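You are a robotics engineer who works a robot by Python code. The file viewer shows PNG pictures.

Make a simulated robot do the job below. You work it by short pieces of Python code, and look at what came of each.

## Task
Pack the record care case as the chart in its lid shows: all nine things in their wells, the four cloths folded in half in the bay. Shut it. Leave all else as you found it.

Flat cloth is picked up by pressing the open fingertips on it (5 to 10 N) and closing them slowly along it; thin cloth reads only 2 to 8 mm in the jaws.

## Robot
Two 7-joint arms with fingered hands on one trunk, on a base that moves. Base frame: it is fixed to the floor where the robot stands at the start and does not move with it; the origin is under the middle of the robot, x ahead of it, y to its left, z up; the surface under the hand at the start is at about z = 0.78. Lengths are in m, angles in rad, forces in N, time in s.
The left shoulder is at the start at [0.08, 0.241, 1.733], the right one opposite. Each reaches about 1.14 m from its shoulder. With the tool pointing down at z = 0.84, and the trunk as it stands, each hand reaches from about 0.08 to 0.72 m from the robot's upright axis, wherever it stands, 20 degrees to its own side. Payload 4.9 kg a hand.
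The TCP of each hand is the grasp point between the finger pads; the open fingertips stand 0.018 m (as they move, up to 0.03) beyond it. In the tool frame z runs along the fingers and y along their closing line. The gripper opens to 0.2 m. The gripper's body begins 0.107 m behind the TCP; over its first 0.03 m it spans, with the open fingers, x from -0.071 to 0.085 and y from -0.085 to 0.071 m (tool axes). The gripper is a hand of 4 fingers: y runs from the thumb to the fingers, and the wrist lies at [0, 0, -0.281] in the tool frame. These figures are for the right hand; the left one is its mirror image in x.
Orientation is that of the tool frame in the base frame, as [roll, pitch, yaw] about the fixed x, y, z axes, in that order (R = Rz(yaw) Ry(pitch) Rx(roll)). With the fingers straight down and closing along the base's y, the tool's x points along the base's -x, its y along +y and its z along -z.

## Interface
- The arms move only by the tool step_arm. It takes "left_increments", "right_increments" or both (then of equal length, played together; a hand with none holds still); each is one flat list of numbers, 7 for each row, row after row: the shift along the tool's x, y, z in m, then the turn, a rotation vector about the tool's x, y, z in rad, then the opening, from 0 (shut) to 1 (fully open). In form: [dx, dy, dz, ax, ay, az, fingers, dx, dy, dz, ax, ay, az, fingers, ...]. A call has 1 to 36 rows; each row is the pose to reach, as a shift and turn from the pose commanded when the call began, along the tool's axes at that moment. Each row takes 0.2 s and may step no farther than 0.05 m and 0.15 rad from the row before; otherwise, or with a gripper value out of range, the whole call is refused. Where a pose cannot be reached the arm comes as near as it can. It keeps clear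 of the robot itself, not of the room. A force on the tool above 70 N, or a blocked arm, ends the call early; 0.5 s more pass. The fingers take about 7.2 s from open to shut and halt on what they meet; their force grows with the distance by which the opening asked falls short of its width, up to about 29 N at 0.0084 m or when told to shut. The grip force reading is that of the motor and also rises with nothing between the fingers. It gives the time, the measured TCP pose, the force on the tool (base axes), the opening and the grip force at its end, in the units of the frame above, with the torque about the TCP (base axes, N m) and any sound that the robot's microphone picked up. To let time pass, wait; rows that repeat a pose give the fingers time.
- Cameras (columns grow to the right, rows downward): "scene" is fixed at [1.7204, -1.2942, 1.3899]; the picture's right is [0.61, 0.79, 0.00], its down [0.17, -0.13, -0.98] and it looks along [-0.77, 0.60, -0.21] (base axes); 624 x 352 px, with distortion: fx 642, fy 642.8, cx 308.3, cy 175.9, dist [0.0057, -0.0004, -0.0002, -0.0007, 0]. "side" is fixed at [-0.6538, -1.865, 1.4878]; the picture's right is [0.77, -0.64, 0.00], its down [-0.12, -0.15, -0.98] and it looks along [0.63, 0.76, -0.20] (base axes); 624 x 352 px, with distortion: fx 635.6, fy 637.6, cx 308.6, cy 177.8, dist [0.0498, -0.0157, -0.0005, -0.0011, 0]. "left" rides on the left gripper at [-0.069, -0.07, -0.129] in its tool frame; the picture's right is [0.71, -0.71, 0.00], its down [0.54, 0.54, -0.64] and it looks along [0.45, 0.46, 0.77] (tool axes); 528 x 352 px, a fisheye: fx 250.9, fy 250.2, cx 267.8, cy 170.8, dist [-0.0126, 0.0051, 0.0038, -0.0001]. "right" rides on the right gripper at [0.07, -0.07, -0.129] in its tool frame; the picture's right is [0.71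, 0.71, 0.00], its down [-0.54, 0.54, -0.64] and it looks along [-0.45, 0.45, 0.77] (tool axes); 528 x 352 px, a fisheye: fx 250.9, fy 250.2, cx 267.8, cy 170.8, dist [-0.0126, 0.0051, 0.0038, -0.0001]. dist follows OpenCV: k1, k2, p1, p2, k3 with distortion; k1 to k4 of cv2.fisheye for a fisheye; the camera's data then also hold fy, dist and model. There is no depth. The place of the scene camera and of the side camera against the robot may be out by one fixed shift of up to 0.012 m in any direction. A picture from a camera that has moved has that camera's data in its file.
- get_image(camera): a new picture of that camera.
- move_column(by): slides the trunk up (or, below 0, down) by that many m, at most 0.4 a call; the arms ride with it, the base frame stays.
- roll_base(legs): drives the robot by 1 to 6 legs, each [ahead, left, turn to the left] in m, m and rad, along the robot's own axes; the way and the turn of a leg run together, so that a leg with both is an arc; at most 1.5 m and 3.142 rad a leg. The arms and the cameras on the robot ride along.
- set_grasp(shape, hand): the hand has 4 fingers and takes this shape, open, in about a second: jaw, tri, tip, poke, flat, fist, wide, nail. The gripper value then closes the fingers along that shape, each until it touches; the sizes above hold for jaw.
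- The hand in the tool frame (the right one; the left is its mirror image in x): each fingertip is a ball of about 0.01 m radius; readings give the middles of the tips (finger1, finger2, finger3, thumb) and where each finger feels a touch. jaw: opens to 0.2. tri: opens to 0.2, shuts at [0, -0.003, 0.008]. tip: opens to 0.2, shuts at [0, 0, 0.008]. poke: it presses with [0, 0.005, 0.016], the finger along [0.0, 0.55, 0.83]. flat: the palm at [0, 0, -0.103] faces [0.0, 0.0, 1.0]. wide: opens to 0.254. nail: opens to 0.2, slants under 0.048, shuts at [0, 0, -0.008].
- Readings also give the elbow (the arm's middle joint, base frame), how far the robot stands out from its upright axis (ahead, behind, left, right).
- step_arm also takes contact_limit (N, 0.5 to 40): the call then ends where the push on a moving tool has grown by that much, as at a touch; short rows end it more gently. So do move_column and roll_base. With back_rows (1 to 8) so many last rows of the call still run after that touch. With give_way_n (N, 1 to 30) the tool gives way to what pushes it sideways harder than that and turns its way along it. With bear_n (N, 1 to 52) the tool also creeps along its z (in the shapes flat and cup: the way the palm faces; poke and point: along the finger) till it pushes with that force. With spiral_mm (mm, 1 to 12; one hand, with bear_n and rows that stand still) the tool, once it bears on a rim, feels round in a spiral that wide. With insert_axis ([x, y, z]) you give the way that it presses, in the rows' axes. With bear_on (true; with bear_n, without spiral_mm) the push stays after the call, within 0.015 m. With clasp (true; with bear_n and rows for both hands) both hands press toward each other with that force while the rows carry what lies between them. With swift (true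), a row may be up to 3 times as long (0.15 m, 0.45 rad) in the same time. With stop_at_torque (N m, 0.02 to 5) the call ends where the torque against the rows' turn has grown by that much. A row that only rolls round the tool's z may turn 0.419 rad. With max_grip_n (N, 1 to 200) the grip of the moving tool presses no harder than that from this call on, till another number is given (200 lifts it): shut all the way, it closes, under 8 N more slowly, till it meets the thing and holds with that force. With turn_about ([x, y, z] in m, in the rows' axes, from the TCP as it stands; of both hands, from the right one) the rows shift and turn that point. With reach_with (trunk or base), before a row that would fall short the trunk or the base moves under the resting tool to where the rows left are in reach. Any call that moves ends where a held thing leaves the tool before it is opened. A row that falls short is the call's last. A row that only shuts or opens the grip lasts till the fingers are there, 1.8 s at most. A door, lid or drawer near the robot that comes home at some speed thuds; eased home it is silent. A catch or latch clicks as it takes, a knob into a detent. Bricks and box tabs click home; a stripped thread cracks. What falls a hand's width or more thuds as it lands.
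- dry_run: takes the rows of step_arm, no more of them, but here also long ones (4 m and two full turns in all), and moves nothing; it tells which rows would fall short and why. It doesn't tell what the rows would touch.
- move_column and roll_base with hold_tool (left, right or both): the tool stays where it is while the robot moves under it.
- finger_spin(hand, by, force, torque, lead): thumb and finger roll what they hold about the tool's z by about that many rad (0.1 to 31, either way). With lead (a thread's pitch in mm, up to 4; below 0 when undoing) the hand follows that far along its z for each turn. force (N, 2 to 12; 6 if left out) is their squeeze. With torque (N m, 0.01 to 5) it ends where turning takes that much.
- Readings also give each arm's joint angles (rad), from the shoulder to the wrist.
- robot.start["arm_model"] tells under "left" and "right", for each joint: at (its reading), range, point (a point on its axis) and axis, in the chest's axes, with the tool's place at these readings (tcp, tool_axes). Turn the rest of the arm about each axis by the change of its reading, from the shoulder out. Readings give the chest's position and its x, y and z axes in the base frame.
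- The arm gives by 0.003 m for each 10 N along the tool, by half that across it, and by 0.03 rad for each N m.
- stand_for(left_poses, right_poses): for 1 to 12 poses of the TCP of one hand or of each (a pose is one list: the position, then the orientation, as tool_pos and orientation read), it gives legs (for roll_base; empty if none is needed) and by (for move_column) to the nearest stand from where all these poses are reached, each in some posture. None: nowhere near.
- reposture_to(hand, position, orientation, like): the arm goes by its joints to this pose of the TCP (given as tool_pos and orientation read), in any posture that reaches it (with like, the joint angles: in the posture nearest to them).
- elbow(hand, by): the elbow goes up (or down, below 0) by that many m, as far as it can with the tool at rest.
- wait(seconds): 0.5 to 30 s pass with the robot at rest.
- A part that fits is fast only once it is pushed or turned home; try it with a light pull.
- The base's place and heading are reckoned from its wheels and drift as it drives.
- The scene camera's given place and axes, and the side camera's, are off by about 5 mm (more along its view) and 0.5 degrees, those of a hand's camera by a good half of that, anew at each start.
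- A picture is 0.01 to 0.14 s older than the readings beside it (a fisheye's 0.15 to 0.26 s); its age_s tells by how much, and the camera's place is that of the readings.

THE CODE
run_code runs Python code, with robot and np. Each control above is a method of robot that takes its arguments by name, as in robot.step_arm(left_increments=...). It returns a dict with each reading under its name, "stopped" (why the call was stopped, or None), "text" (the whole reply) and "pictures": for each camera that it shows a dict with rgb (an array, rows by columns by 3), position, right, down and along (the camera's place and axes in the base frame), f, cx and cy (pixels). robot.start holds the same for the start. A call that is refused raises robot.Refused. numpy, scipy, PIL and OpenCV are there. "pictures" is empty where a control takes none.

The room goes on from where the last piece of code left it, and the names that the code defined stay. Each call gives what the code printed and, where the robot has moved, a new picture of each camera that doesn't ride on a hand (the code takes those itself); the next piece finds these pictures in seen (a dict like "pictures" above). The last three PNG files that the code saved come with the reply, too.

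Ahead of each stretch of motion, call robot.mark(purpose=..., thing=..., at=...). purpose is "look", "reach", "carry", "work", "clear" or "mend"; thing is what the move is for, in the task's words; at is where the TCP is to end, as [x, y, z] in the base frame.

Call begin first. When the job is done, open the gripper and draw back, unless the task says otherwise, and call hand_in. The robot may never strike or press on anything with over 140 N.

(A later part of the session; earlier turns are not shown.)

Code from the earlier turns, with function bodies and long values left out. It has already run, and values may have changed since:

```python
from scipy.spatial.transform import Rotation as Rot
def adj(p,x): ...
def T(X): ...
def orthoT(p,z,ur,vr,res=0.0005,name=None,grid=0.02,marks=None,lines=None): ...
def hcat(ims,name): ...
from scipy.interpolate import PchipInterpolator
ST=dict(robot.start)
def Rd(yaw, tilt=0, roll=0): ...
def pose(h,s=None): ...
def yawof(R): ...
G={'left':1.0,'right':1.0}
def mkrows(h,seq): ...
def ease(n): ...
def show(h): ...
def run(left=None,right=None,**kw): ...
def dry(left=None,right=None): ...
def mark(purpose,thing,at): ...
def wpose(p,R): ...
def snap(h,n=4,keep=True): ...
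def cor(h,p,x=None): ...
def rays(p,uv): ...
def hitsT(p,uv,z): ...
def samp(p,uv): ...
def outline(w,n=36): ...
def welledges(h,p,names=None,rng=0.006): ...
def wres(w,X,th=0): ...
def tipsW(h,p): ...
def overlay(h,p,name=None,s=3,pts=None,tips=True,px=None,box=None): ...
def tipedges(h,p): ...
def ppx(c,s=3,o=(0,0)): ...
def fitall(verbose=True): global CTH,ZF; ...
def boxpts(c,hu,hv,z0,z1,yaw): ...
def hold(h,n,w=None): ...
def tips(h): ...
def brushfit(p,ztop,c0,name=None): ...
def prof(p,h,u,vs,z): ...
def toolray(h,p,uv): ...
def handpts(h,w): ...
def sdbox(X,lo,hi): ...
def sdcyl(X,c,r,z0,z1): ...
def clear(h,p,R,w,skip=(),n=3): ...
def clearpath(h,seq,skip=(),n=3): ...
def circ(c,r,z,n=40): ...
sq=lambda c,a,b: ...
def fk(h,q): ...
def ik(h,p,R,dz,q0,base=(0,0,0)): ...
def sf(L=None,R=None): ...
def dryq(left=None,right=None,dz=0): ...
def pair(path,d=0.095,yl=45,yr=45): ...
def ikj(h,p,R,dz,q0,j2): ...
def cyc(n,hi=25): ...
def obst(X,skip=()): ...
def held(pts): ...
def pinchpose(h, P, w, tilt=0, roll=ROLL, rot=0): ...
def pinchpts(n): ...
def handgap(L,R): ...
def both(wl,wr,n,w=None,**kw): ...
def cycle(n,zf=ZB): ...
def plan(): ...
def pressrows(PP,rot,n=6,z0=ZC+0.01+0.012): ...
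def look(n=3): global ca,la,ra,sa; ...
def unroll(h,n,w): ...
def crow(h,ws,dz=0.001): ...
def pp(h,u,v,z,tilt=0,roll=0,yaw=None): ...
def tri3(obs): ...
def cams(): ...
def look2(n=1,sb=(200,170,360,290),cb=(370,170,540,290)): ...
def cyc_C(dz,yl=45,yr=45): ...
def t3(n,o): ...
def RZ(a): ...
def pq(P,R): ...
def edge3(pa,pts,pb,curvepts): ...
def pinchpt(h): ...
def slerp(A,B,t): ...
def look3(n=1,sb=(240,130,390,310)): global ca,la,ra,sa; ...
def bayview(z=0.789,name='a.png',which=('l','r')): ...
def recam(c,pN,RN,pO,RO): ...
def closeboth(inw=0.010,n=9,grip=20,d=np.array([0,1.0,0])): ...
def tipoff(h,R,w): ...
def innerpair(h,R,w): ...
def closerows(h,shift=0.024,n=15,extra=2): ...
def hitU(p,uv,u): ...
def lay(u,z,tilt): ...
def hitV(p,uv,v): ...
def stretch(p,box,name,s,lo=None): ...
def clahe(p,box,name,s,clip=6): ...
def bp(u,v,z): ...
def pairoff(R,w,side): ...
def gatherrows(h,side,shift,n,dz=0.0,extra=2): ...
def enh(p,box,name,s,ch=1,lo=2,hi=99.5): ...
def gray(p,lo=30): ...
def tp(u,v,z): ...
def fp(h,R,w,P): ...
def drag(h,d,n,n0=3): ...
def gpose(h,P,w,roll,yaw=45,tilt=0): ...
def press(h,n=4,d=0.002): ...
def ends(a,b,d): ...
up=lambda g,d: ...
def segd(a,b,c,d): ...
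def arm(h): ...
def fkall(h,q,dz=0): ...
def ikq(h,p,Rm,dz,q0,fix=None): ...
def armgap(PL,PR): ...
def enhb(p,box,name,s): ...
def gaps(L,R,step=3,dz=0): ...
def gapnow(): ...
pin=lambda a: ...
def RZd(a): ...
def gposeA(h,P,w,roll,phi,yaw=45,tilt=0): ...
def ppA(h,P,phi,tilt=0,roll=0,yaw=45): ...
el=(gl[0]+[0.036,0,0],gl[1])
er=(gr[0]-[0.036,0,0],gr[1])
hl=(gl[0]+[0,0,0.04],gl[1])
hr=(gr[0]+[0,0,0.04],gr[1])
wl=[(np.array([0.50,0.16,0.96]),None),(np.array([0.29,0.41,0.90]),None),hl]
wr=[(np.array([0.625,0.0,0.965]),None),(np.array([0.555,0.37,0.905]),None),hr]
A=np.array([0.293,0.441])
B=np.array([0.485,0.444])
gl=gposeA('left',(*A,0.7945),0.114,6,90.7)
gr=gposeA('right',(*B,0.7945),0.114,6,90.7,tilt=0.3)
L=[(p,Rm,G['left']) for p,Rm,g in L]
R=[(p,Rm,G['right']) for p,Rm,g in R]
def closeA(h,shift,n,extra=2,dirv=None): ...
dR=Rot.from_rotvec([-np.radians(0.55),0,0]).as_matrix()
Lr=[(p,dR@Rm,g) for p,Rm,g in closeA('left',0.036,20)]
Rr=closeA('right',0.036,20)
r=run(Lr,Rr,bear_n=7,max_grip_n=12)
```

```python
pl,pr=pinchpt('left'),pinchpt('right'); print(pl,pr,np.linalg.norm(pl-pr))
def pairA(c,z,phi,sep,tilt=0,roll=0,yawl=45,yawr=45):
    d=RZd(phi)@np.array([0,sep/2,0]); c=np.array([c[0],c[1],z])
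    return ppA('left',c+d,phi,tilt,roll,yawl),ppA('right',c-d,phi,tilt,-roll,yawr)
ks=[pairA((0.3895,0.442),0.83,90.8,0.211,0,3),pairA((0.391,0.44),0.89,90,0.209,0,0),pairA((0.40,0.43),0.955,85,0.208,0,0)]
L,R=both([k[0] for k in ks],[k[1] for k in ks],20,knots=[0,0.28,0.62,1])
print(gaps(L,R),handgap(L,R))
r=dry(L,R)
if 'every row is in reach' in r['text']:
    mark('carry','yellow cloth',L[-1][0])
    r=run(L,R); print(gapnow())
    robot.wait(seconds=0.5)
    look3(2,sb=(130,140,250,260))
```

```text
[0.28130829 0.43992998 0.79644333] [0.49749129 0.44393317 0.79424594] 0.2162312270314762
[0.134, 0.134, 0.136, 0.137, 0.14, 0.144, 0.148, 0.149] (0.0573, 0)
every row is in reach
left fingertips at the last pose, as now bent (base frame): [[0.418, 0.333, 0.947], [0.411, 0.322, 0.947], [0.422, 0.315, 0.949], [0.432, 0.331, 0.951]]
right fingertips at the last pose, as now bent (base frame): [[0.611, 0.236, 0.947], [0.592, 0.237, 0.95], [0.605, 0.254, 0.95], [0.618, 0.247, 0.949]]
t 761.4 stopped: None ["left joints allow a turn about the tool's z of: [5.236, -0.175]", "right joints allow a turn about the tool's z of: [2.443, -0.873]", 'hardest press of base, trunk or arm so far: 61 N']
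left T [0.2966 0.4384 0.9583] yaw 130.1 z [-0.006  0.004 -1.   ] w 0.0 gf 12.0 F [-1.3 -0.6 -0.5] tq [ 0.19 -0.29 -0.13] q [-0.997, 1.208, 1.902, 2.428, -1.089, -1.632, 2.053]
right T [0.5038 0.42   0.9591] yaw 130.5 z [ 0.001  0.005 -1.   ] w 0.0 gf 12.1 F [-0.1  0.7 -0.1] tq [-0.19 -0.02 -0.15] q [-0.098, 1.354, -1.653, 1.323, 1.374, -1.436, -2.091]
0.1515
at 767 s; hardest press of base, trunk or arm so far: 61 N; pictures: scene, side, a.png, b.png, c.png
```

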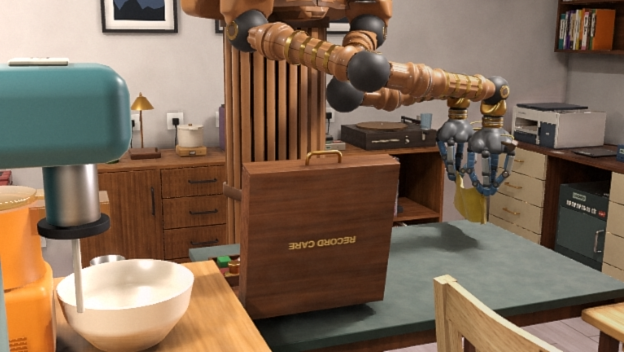

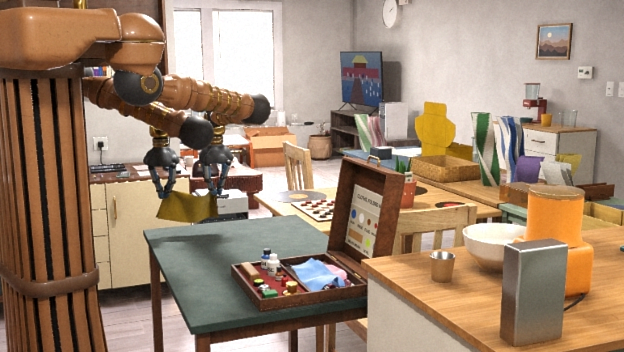

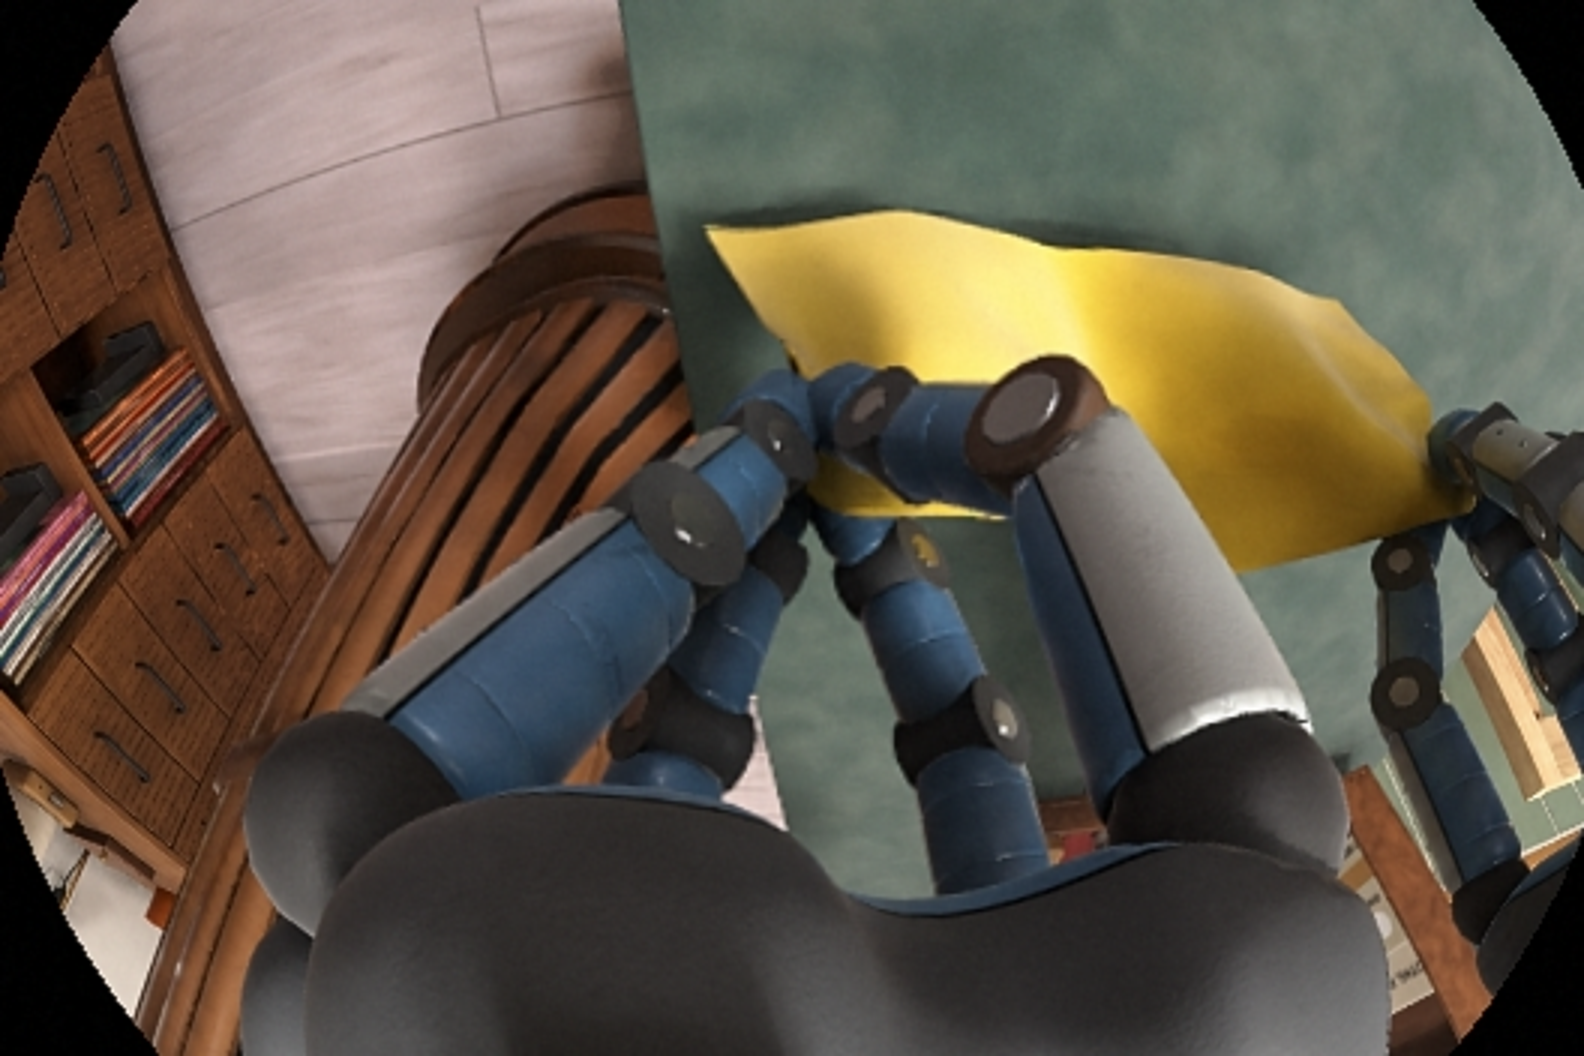

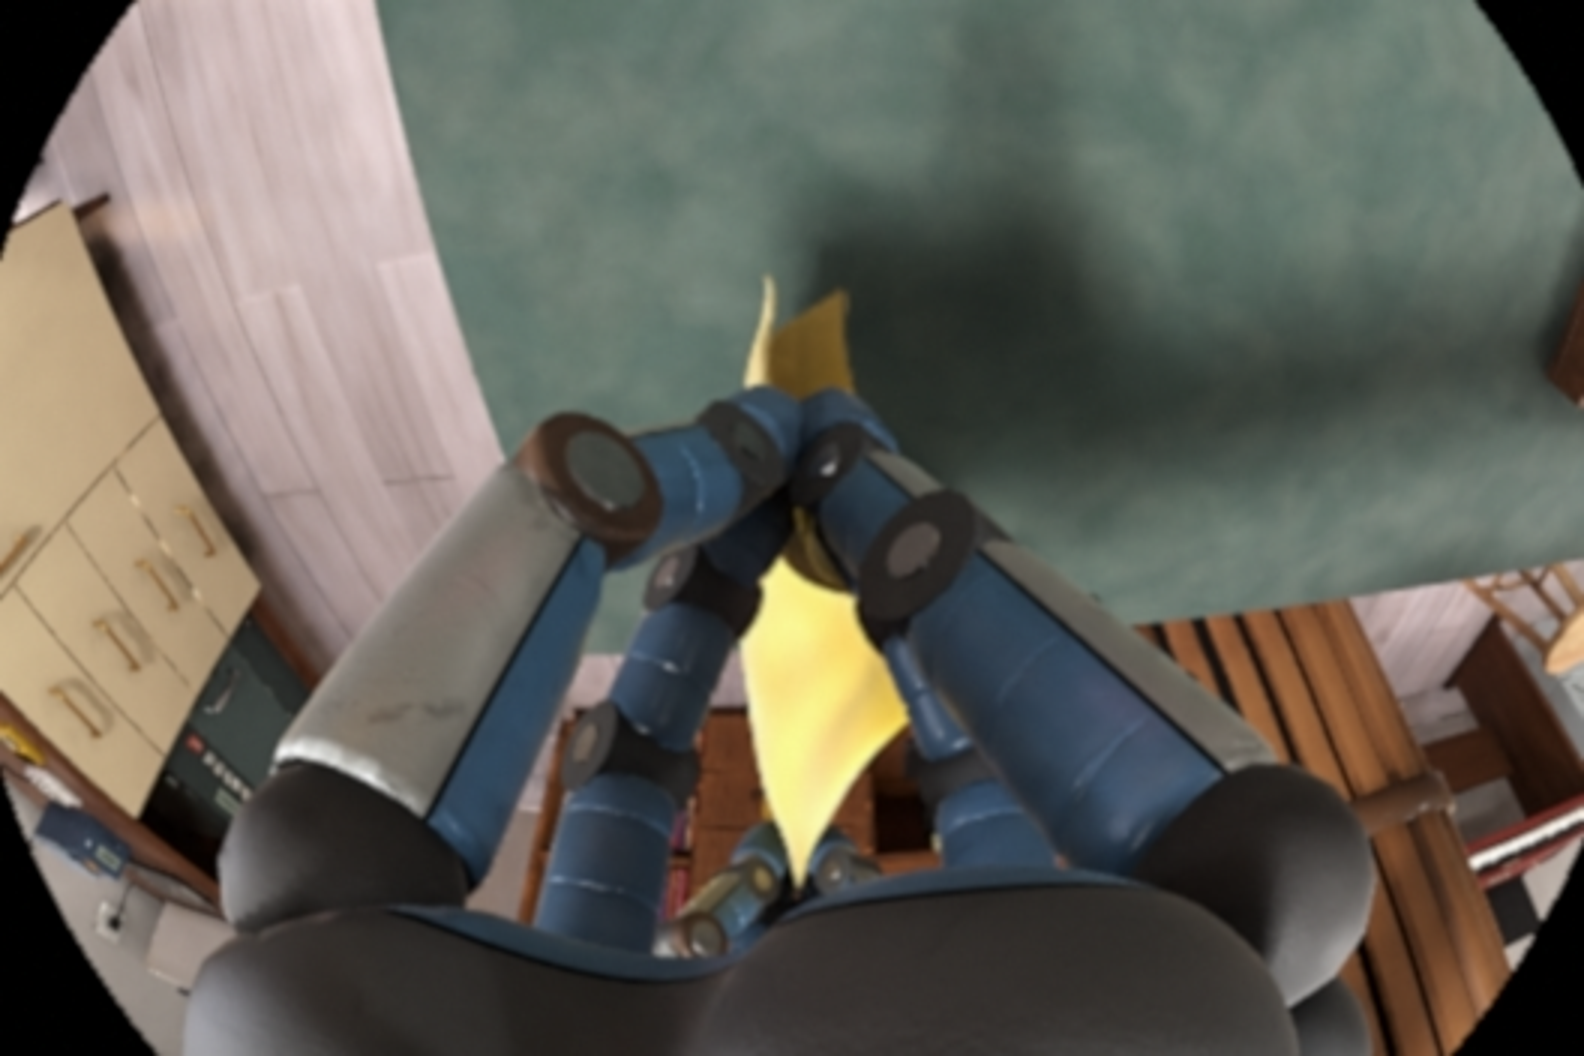

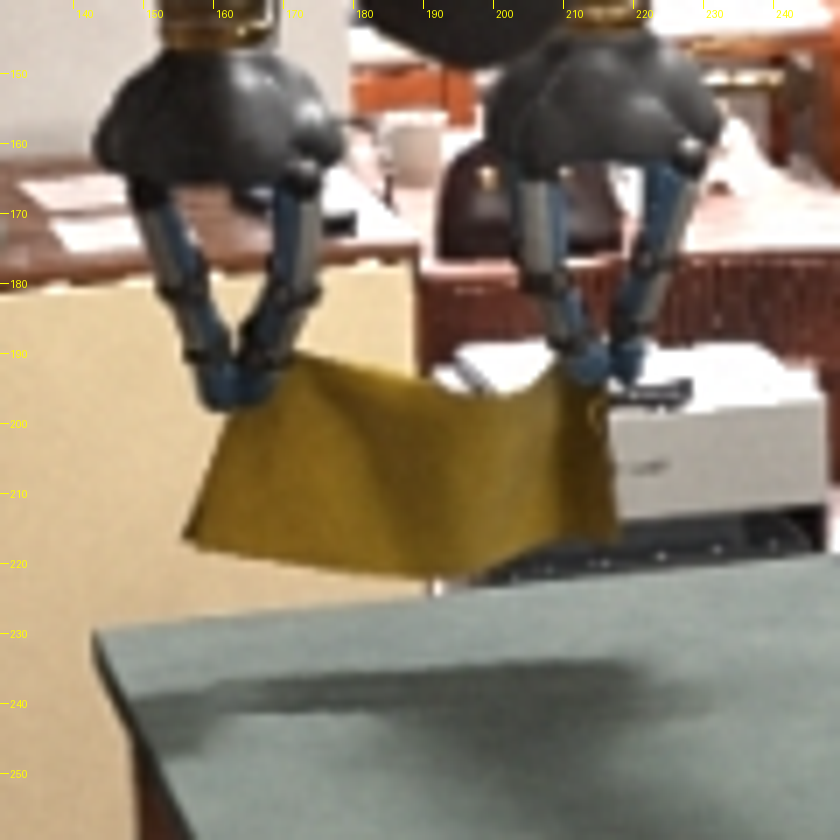

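```python
cl,cr,cs,cc=cams()
c0=(pinchpt('left')+pinchpt('right'))/2; Zi=RZd(-85)
for nm,o in (('left A',[(cl,(235.5,75.5)),(cs,(155.5,216.5))]),('right A',[(cr,(256,92)),(cs,(218,217))]),('right B',[(cr,(282,97)),(cs,(218,217))]),('right A2',[(cr,(256,92)),(cl,(446,99))])):
    X,e=tri3(o); print(nm,X,e,(Zi@(X-c0)).round(3))
VL,VR,YL,YR=-0.122,-0.332,45,45
ks=[pairA((0.50,0.30),0.972,62,0.208,3),pairA((0.61,0.06),0.985,27,0.209,10),pairA((0.675,-0.16),0.975,5,0.21,18),pairA((0.712,-0.227),0.952,0,0.21,24)]
# keep the separation exact: interpolate centre, height, angle, tilt
kn=np.array([0,0.24,0.6,0.88,1]); K=np.array([[c0[0],c0[1],0.955,85,0.208,0],[0.50,0.30,0.972,62,0.208,3],[0.61,0.06,0.985,27,0.209,10],[0.675,-0.16,0.975,5,0.21,18],[0.712,-0.227,0.952,0,0.21,24]])
def pairpath(K,kn,n):
    f=PchipInterpolator(kn,K,axis=0); L=[];R=[]
    for e in np.clip(ease(n),0,1):
        k=f(e); a,b=pairA(k[:2],k[2],k[3],k[4],k[5]); L.append((a[0],a[1],0.0)); R.append((b[0],b[1],0.0))
    return L,R
L,R=pairpath(K,kn,34)
print('max step',max(np.linalg.norm(a[0]-b[0]) for S in (L,R) for a,b in zip(S[:-1],S[1:])))
clearpath('left',L); clearpath('right',R); print(handgap(L,R),gaps(L,R))
r=dry(L,R)
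```

```text
left A [0.2607 0.4647 0.8534] [0.0061, 0.0061] [ 0.023  0.142 -0.097]
right A [0.5021 0.4318 0.8377] [0.0007, 0.0007] [ 0.011 -0.101 -0.113]
right B [0.4966 0.4051 0.8446] [0.0013, 0.0013] [-0.016 -0.098 -0.106]
right A2 [0.5091 0.4315 0.8521] [0.0013, 0.0013] [ 0.012 -0.108 -0.099]
max step 0.03338783648657574
clear [('lid', (0.0507, 33)), ('lwall', (0.129, 33)), ('back', (0.13, 33))]
clear [('lid', (0.0515, 33)), ('counter', (0.0763, 33)), ('back', (0.13, 33))]
(0.0874, 0) [0.153, 0.163, 0.174, 0.183, 0.187, 0.195, 0.201, 0.203, 0.205, 0.207, 0.209, 0.209, 0.209]
every row is in reach
left fingertips at the last pose, as now bent (base frame): [[0.646, -0.336, 0.953], [0.635, -0.331, 0.948], [0.628, -0.343, 0.949], [0.643, -0.35, 0.959]]
right fingertips at the last pose, as now bent (base frame): [[0.566, -0.539, 0.944], [0.565, -0.521, 0.945], [0.581, -0.531, 0.953], [0.576, -0.545, 0.952]]
at 771 s; hardest press of base, trunk or arm so far: 61 N; pictures: scene, side
```

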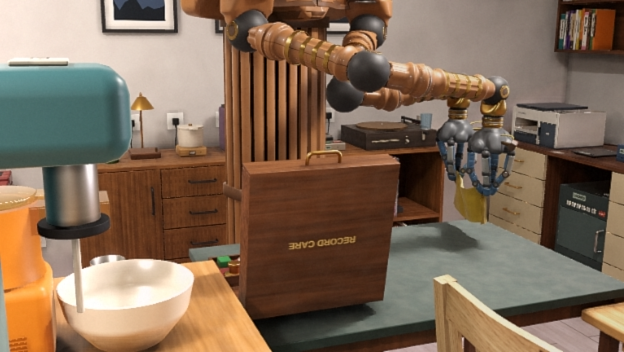

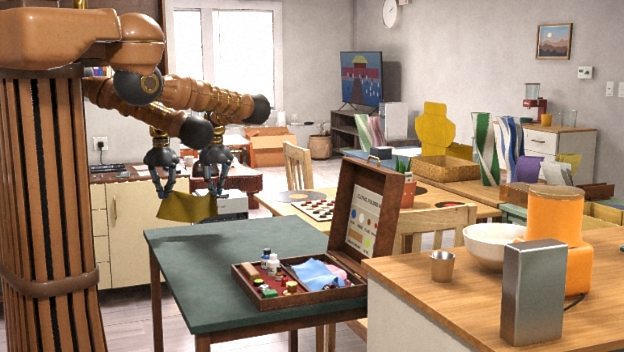

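```python
K=np.array([[c0[0],c0[1],0.955,85,0.208,0],[0.50,0.30,0.975,62,0.208,3],[0.61,0.06,0.99,27,0.209,10],[0.675,-0.165,0.983,5,0.21,18],[0.714,-0.238,0.966,0,0.21,24]])
L,R=pairpath(K,kn,32)
clearpath('left',L); clearpath('right',R); print(handgap(L,R),gaps(L,R,5))
r=dry(L,R)
if 'every row is in reach' in r['text']:
    mark('carry','yellow cloth to the bay',L[-1][0])
    r=run(L,R); print(gapnow())
    robot.wait(seconds=0.5)
    look3(2)
```

```text
clear [('lid', (0.0476, 31)), ('back', (0.1429, 31)), ('lwall', (0.1456, 31))]
clear [('lid', (0.0515, 31)), ('counter', (0.0762, 31)), ('rwall', (0.1414, 31))]
(0.0874, 0) [0.153, 0.172, 0.185, 0.198, 0.203, 0.207, 0.209, 0.21]
every row is in reach
left fingertips at the last pose, as now bent (base frame): [[0.644, -0.347, 0.968], [0.633, -0.342, 0.962], [0.627, -0.354, 0.963], [0.641, -0.361, 0.973]]
right fingertips at the last pose, as now bent (base frame): [[0.565, -0.55, 0.958], [0.564, -0.532, 0.959], [0.58, -0.542, 0.967], [0.575, -0.556, 0.966]]
t 782.1 stopped: None ["left joints allow a turn about the tool's z of: [5.76, -0.698]", "right joints allow a turn about the tool's z of: [3.142, -2.443]", 'hardest press of base, trunk or arm so far: 61 N']
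left T [ 0.7084 -0.1341  0.9754] yaw 47.6 z [ 0.409 -0.002 -0.912] w 0.0 gf 12.1 F [ 0.3 -1.   1.6] tq [0.3  0.28 0.21] q [-1.56, 1.201, 1.475, 1.358, -1.141, -1.159, 2.255]
right T [ 0.7081 -0.3441  0.9719] yaw 47.4 z [ 0.402 -0.001 -0.916] w 0.0 gf 12.0 F [0.4 1.4 0.2] tq [-0.19  0.13 -0.19] q [1.655, 1.347, -1.854, 2.128, 0.897, -1.192, -1.433]
0.2092
at 783 s; hardest press of base, trunk or arm so far: 61 N; pictures: scene, side, a.png, b.png, c.png
```

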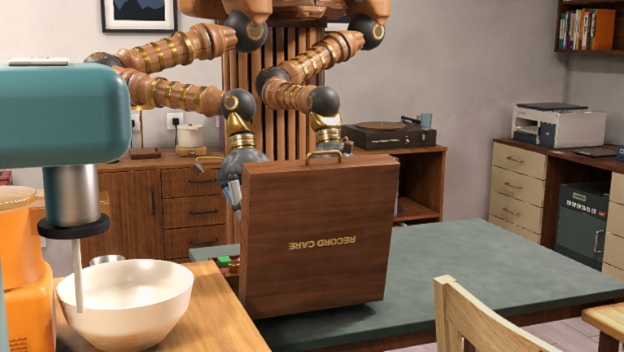

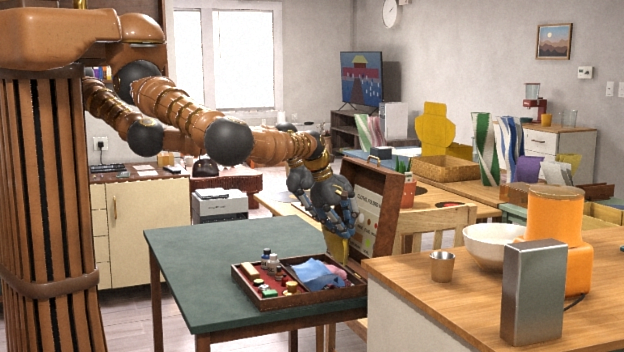

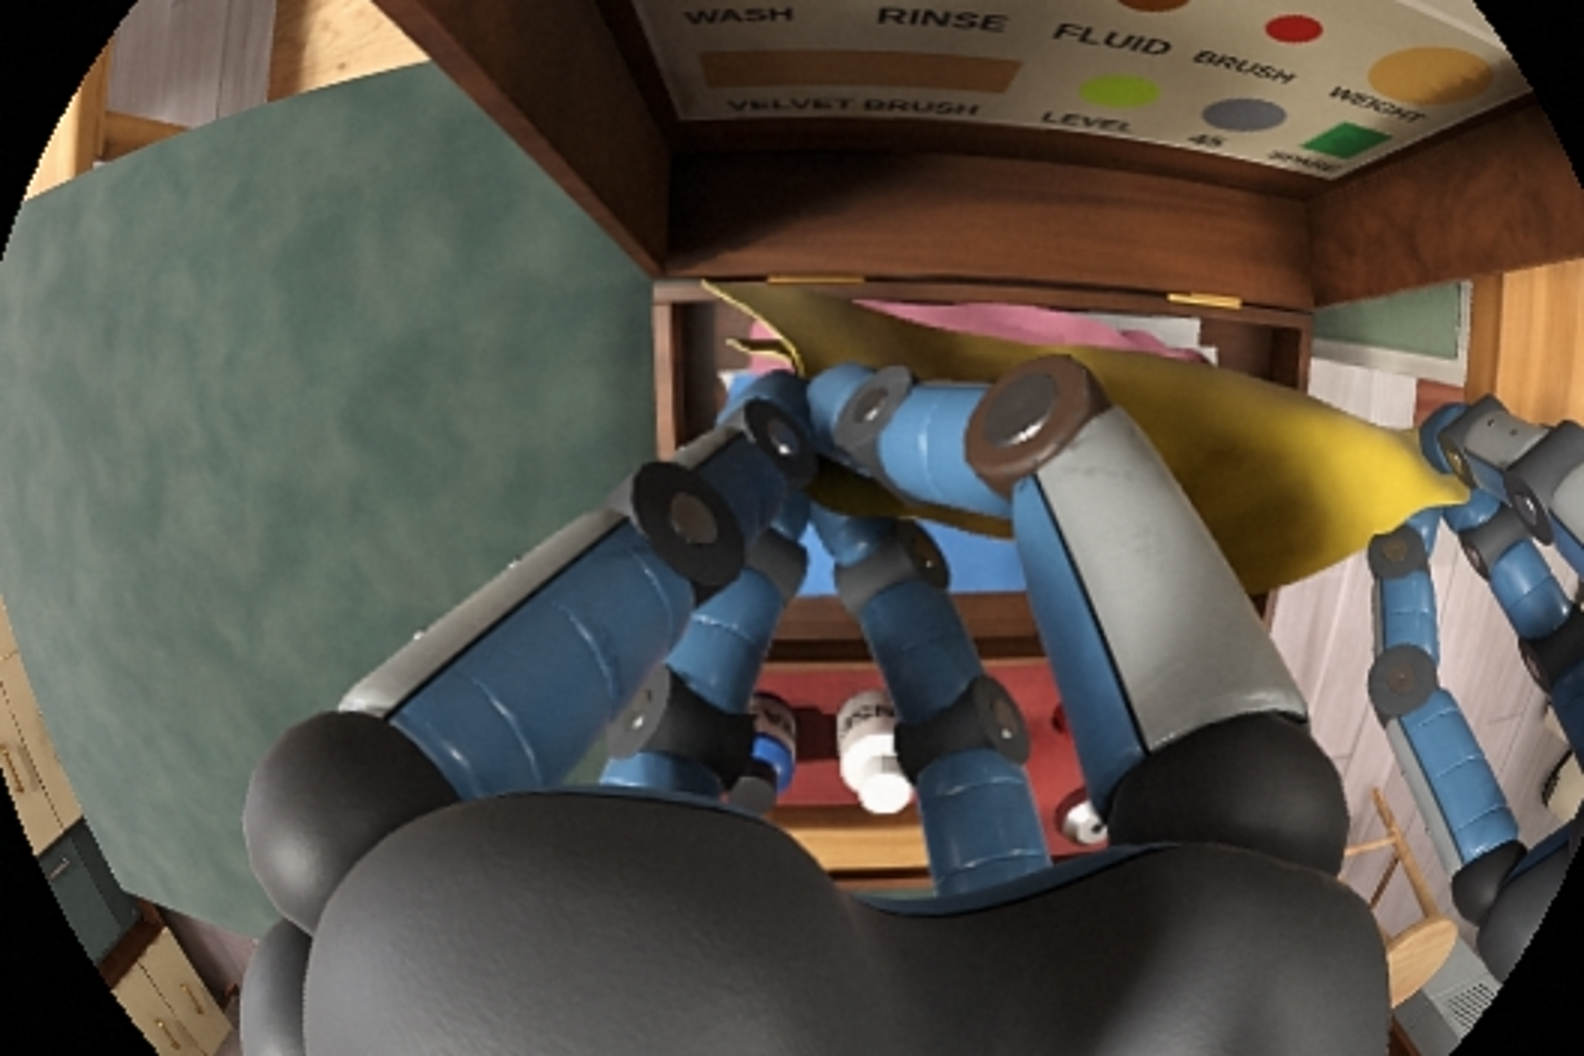

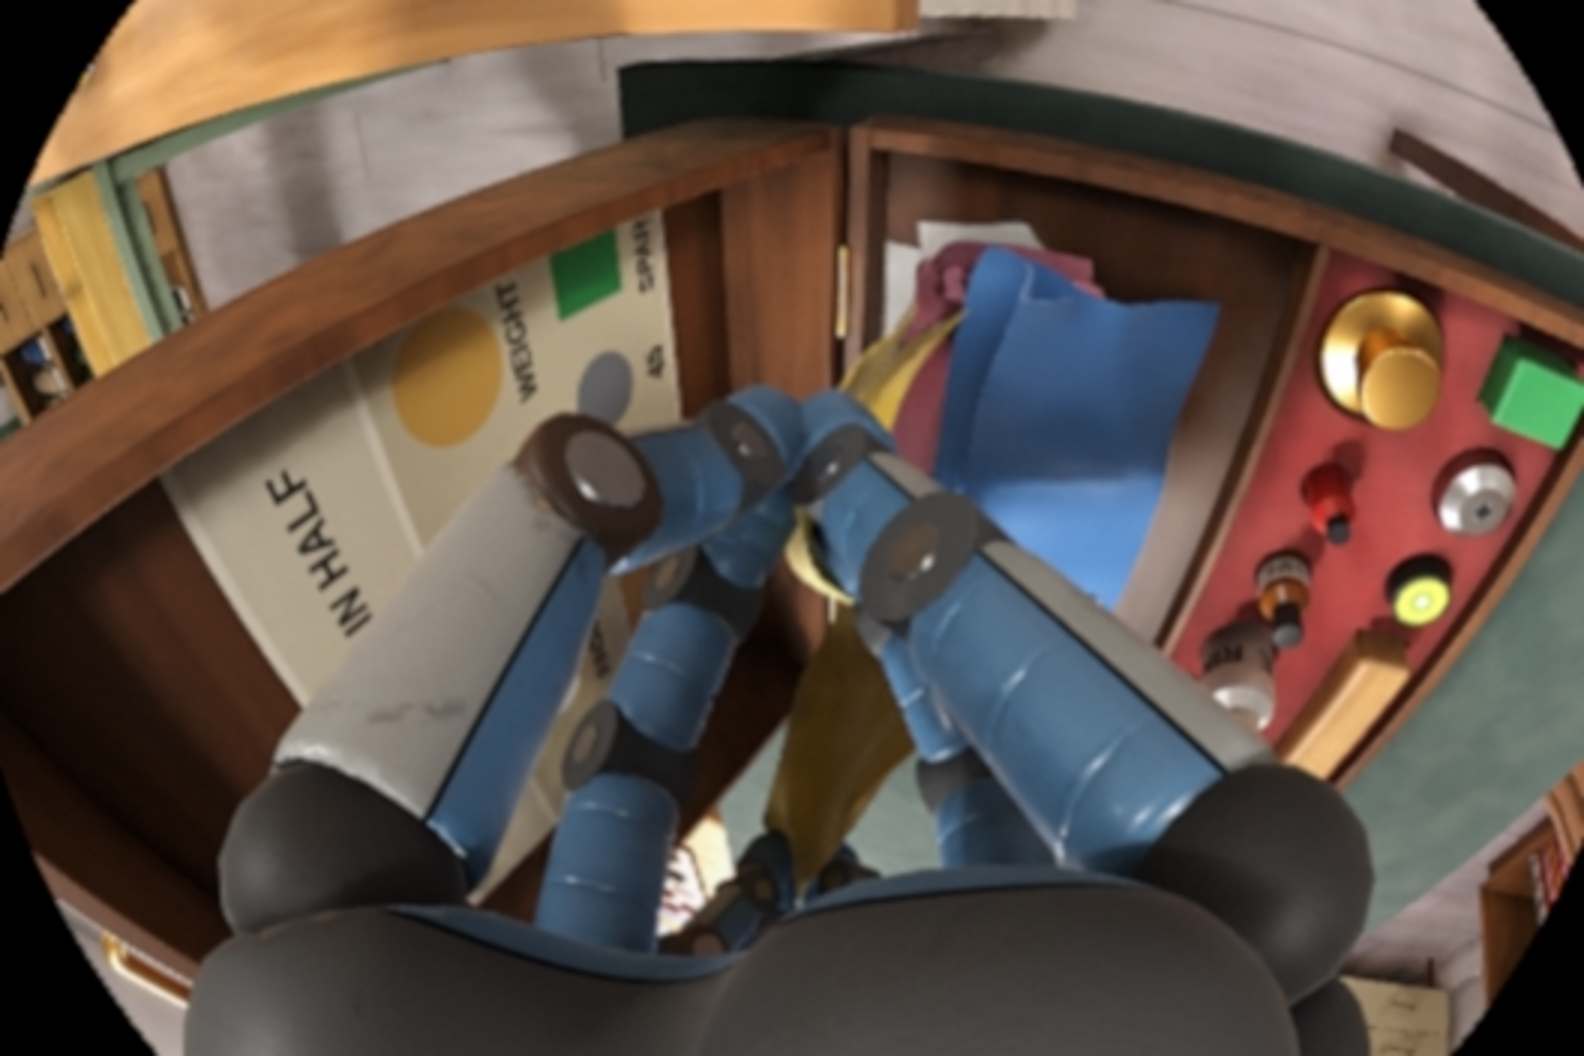

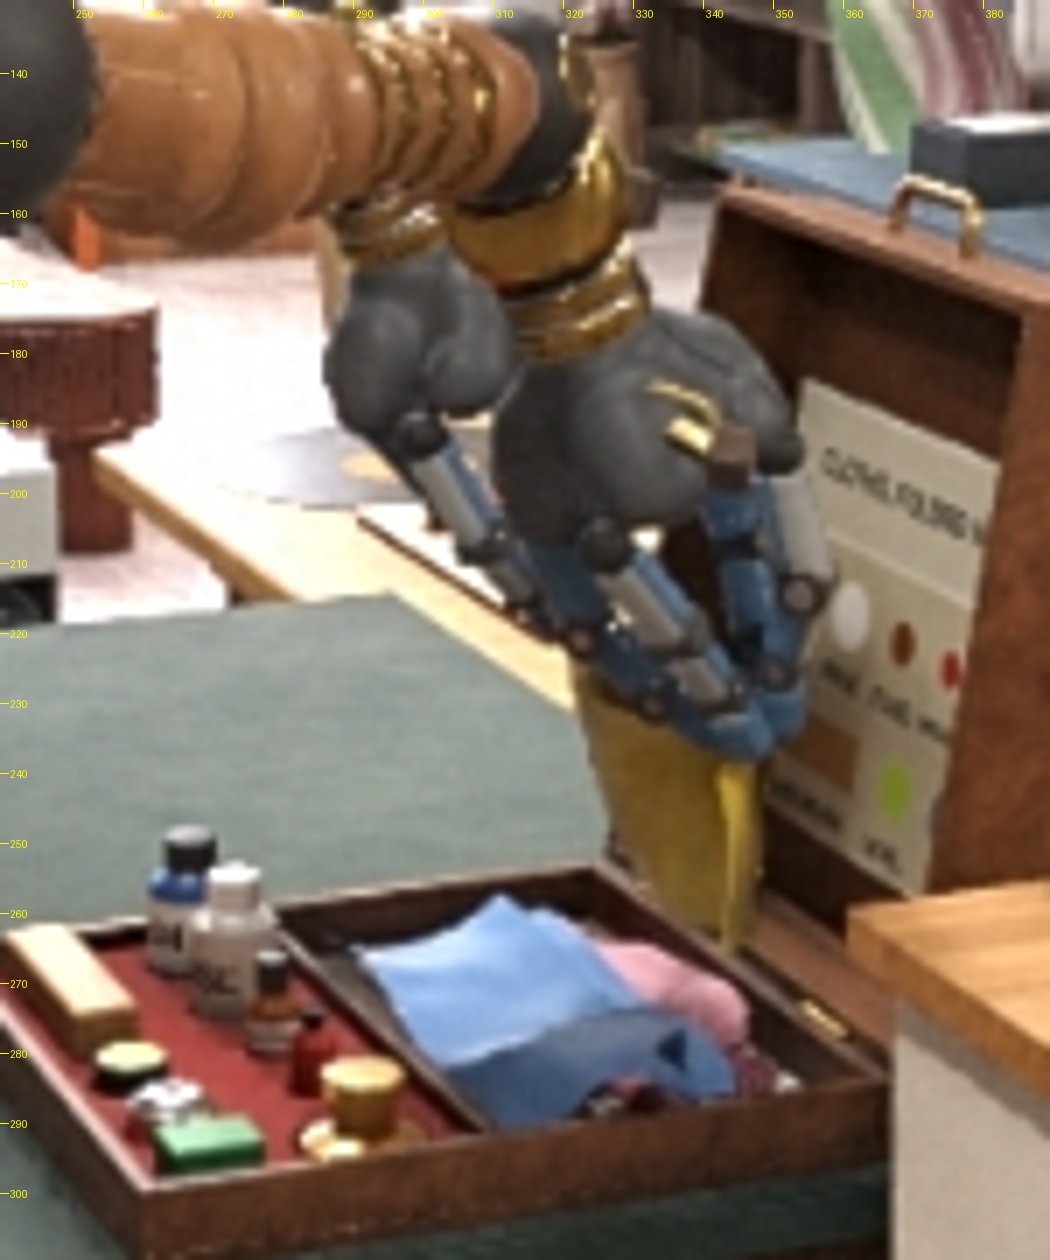

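```python
VL,VR=-0.134,-0.344
pR_=[(0.735,0.946,29),(0.737,0.921,31),(0.71,0.905,28),(0.675,0.893,25),(0.647,0.879,21),(0.634,0.86,18)]
pL_=[(0.722,0.942,27),(0.721,0.917,28),(0.70,0.901,27),(0.672,0.889,25),(0.647,0.876,21),(0.635,0.858,18)]
wl=[lay(*k)[0] for k in pL_]; wr=[lay(*k)[1] for k in pR_]
L,R=both(wl,wr,24,knots=[0,0.17,0.32,0.5,0.7,0.87,1])
clearpath('left',L); clearpath('right',R); print(handgap(L,R),len(L),gaps(L,R,5))
print(np.round([np.linalg.norm(pin(a)-pin(b)) for a,b in zip(L,R)],4))
r=dry(L,R)
if 'every row is in reach' in r['text']:
    mark('work','yellow cloth: fold into the bay',wl[-1][0])
    r=run(L,R); print(gapnow())
    robot.wait(seconds=0.5)
    look3(2)
```

```text
clear [('wash', (0.0337, 23)), ('rinse', (0.034, 23)), ('lid', (0.0423, 8))]
clear [('lid', (0.0274, 8)), ('counter', (0.0408, 9)), ('rwall', (0.0426, 23))]
(0.0894, 22) 24 [0.21, 0.21, 0.21, 0.21, 0.21, 0.21]
[0.21   0.21   0.2101 0.2102 0.2104 0.2105 0.2105 0.2106 0.2107 0.2106
 0.2104 0.2103 0.2102 0.2101 0.2101 0.2101 0.21   0.21   0.21   0.21
 0.21   0.21   0.21   0.21  ]
every row is in reach
left fingertips at the last pose, as now bent (base frame): [[0.571, -0.323, 0.857], [0.56, -0.317, 0.852], [0.554, -0.33, 0.854], [0.569, -0.337, 0.861]]
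right fingertips at the last pose, as now bent (base frame): [[0.491, -0.526, 0.854], [0.491, -0.507, 0.855], [0.507, -0.518, 0.861], [0.502, -0.532, 0.86]]
t 788.2 stopped: None ["left joints allow a turn about the tool's z of: [5.76, -0.698]", "right joints allow a turn about the tool's z of: [4.538, -2.269]", 'hardest press of base, trunk or arm so far: 61 N']
left T [ 0.6326 -0.1335  0.8659] yaw 46.3 z [ 0.309  0.003 -0.951] w 0.0 gf 12.5 F [0.4 0.9 2.1] tq [0.03 0.18 0.03] q [-1.656, 1.1, 1.6, 1.382, -1.086, -1.143, 2.272]
right T [ 0.6316 -0.3437  0.8676] yaw 46.5 z [ 0.313  0.005 -0.95 ] w 0.0 gf 12.1 F [0.9 1.4 1.4] tq [-0.21  0.39 -0.24] q [1.738, 1.262, -2.063, 2.126, 0.777, -1.14, -1.429]
0.2096
at 789 s; hardest press of base, trunk or arm so far: 61 N; pictures: scene, side, a.png, b.png, c.png
```

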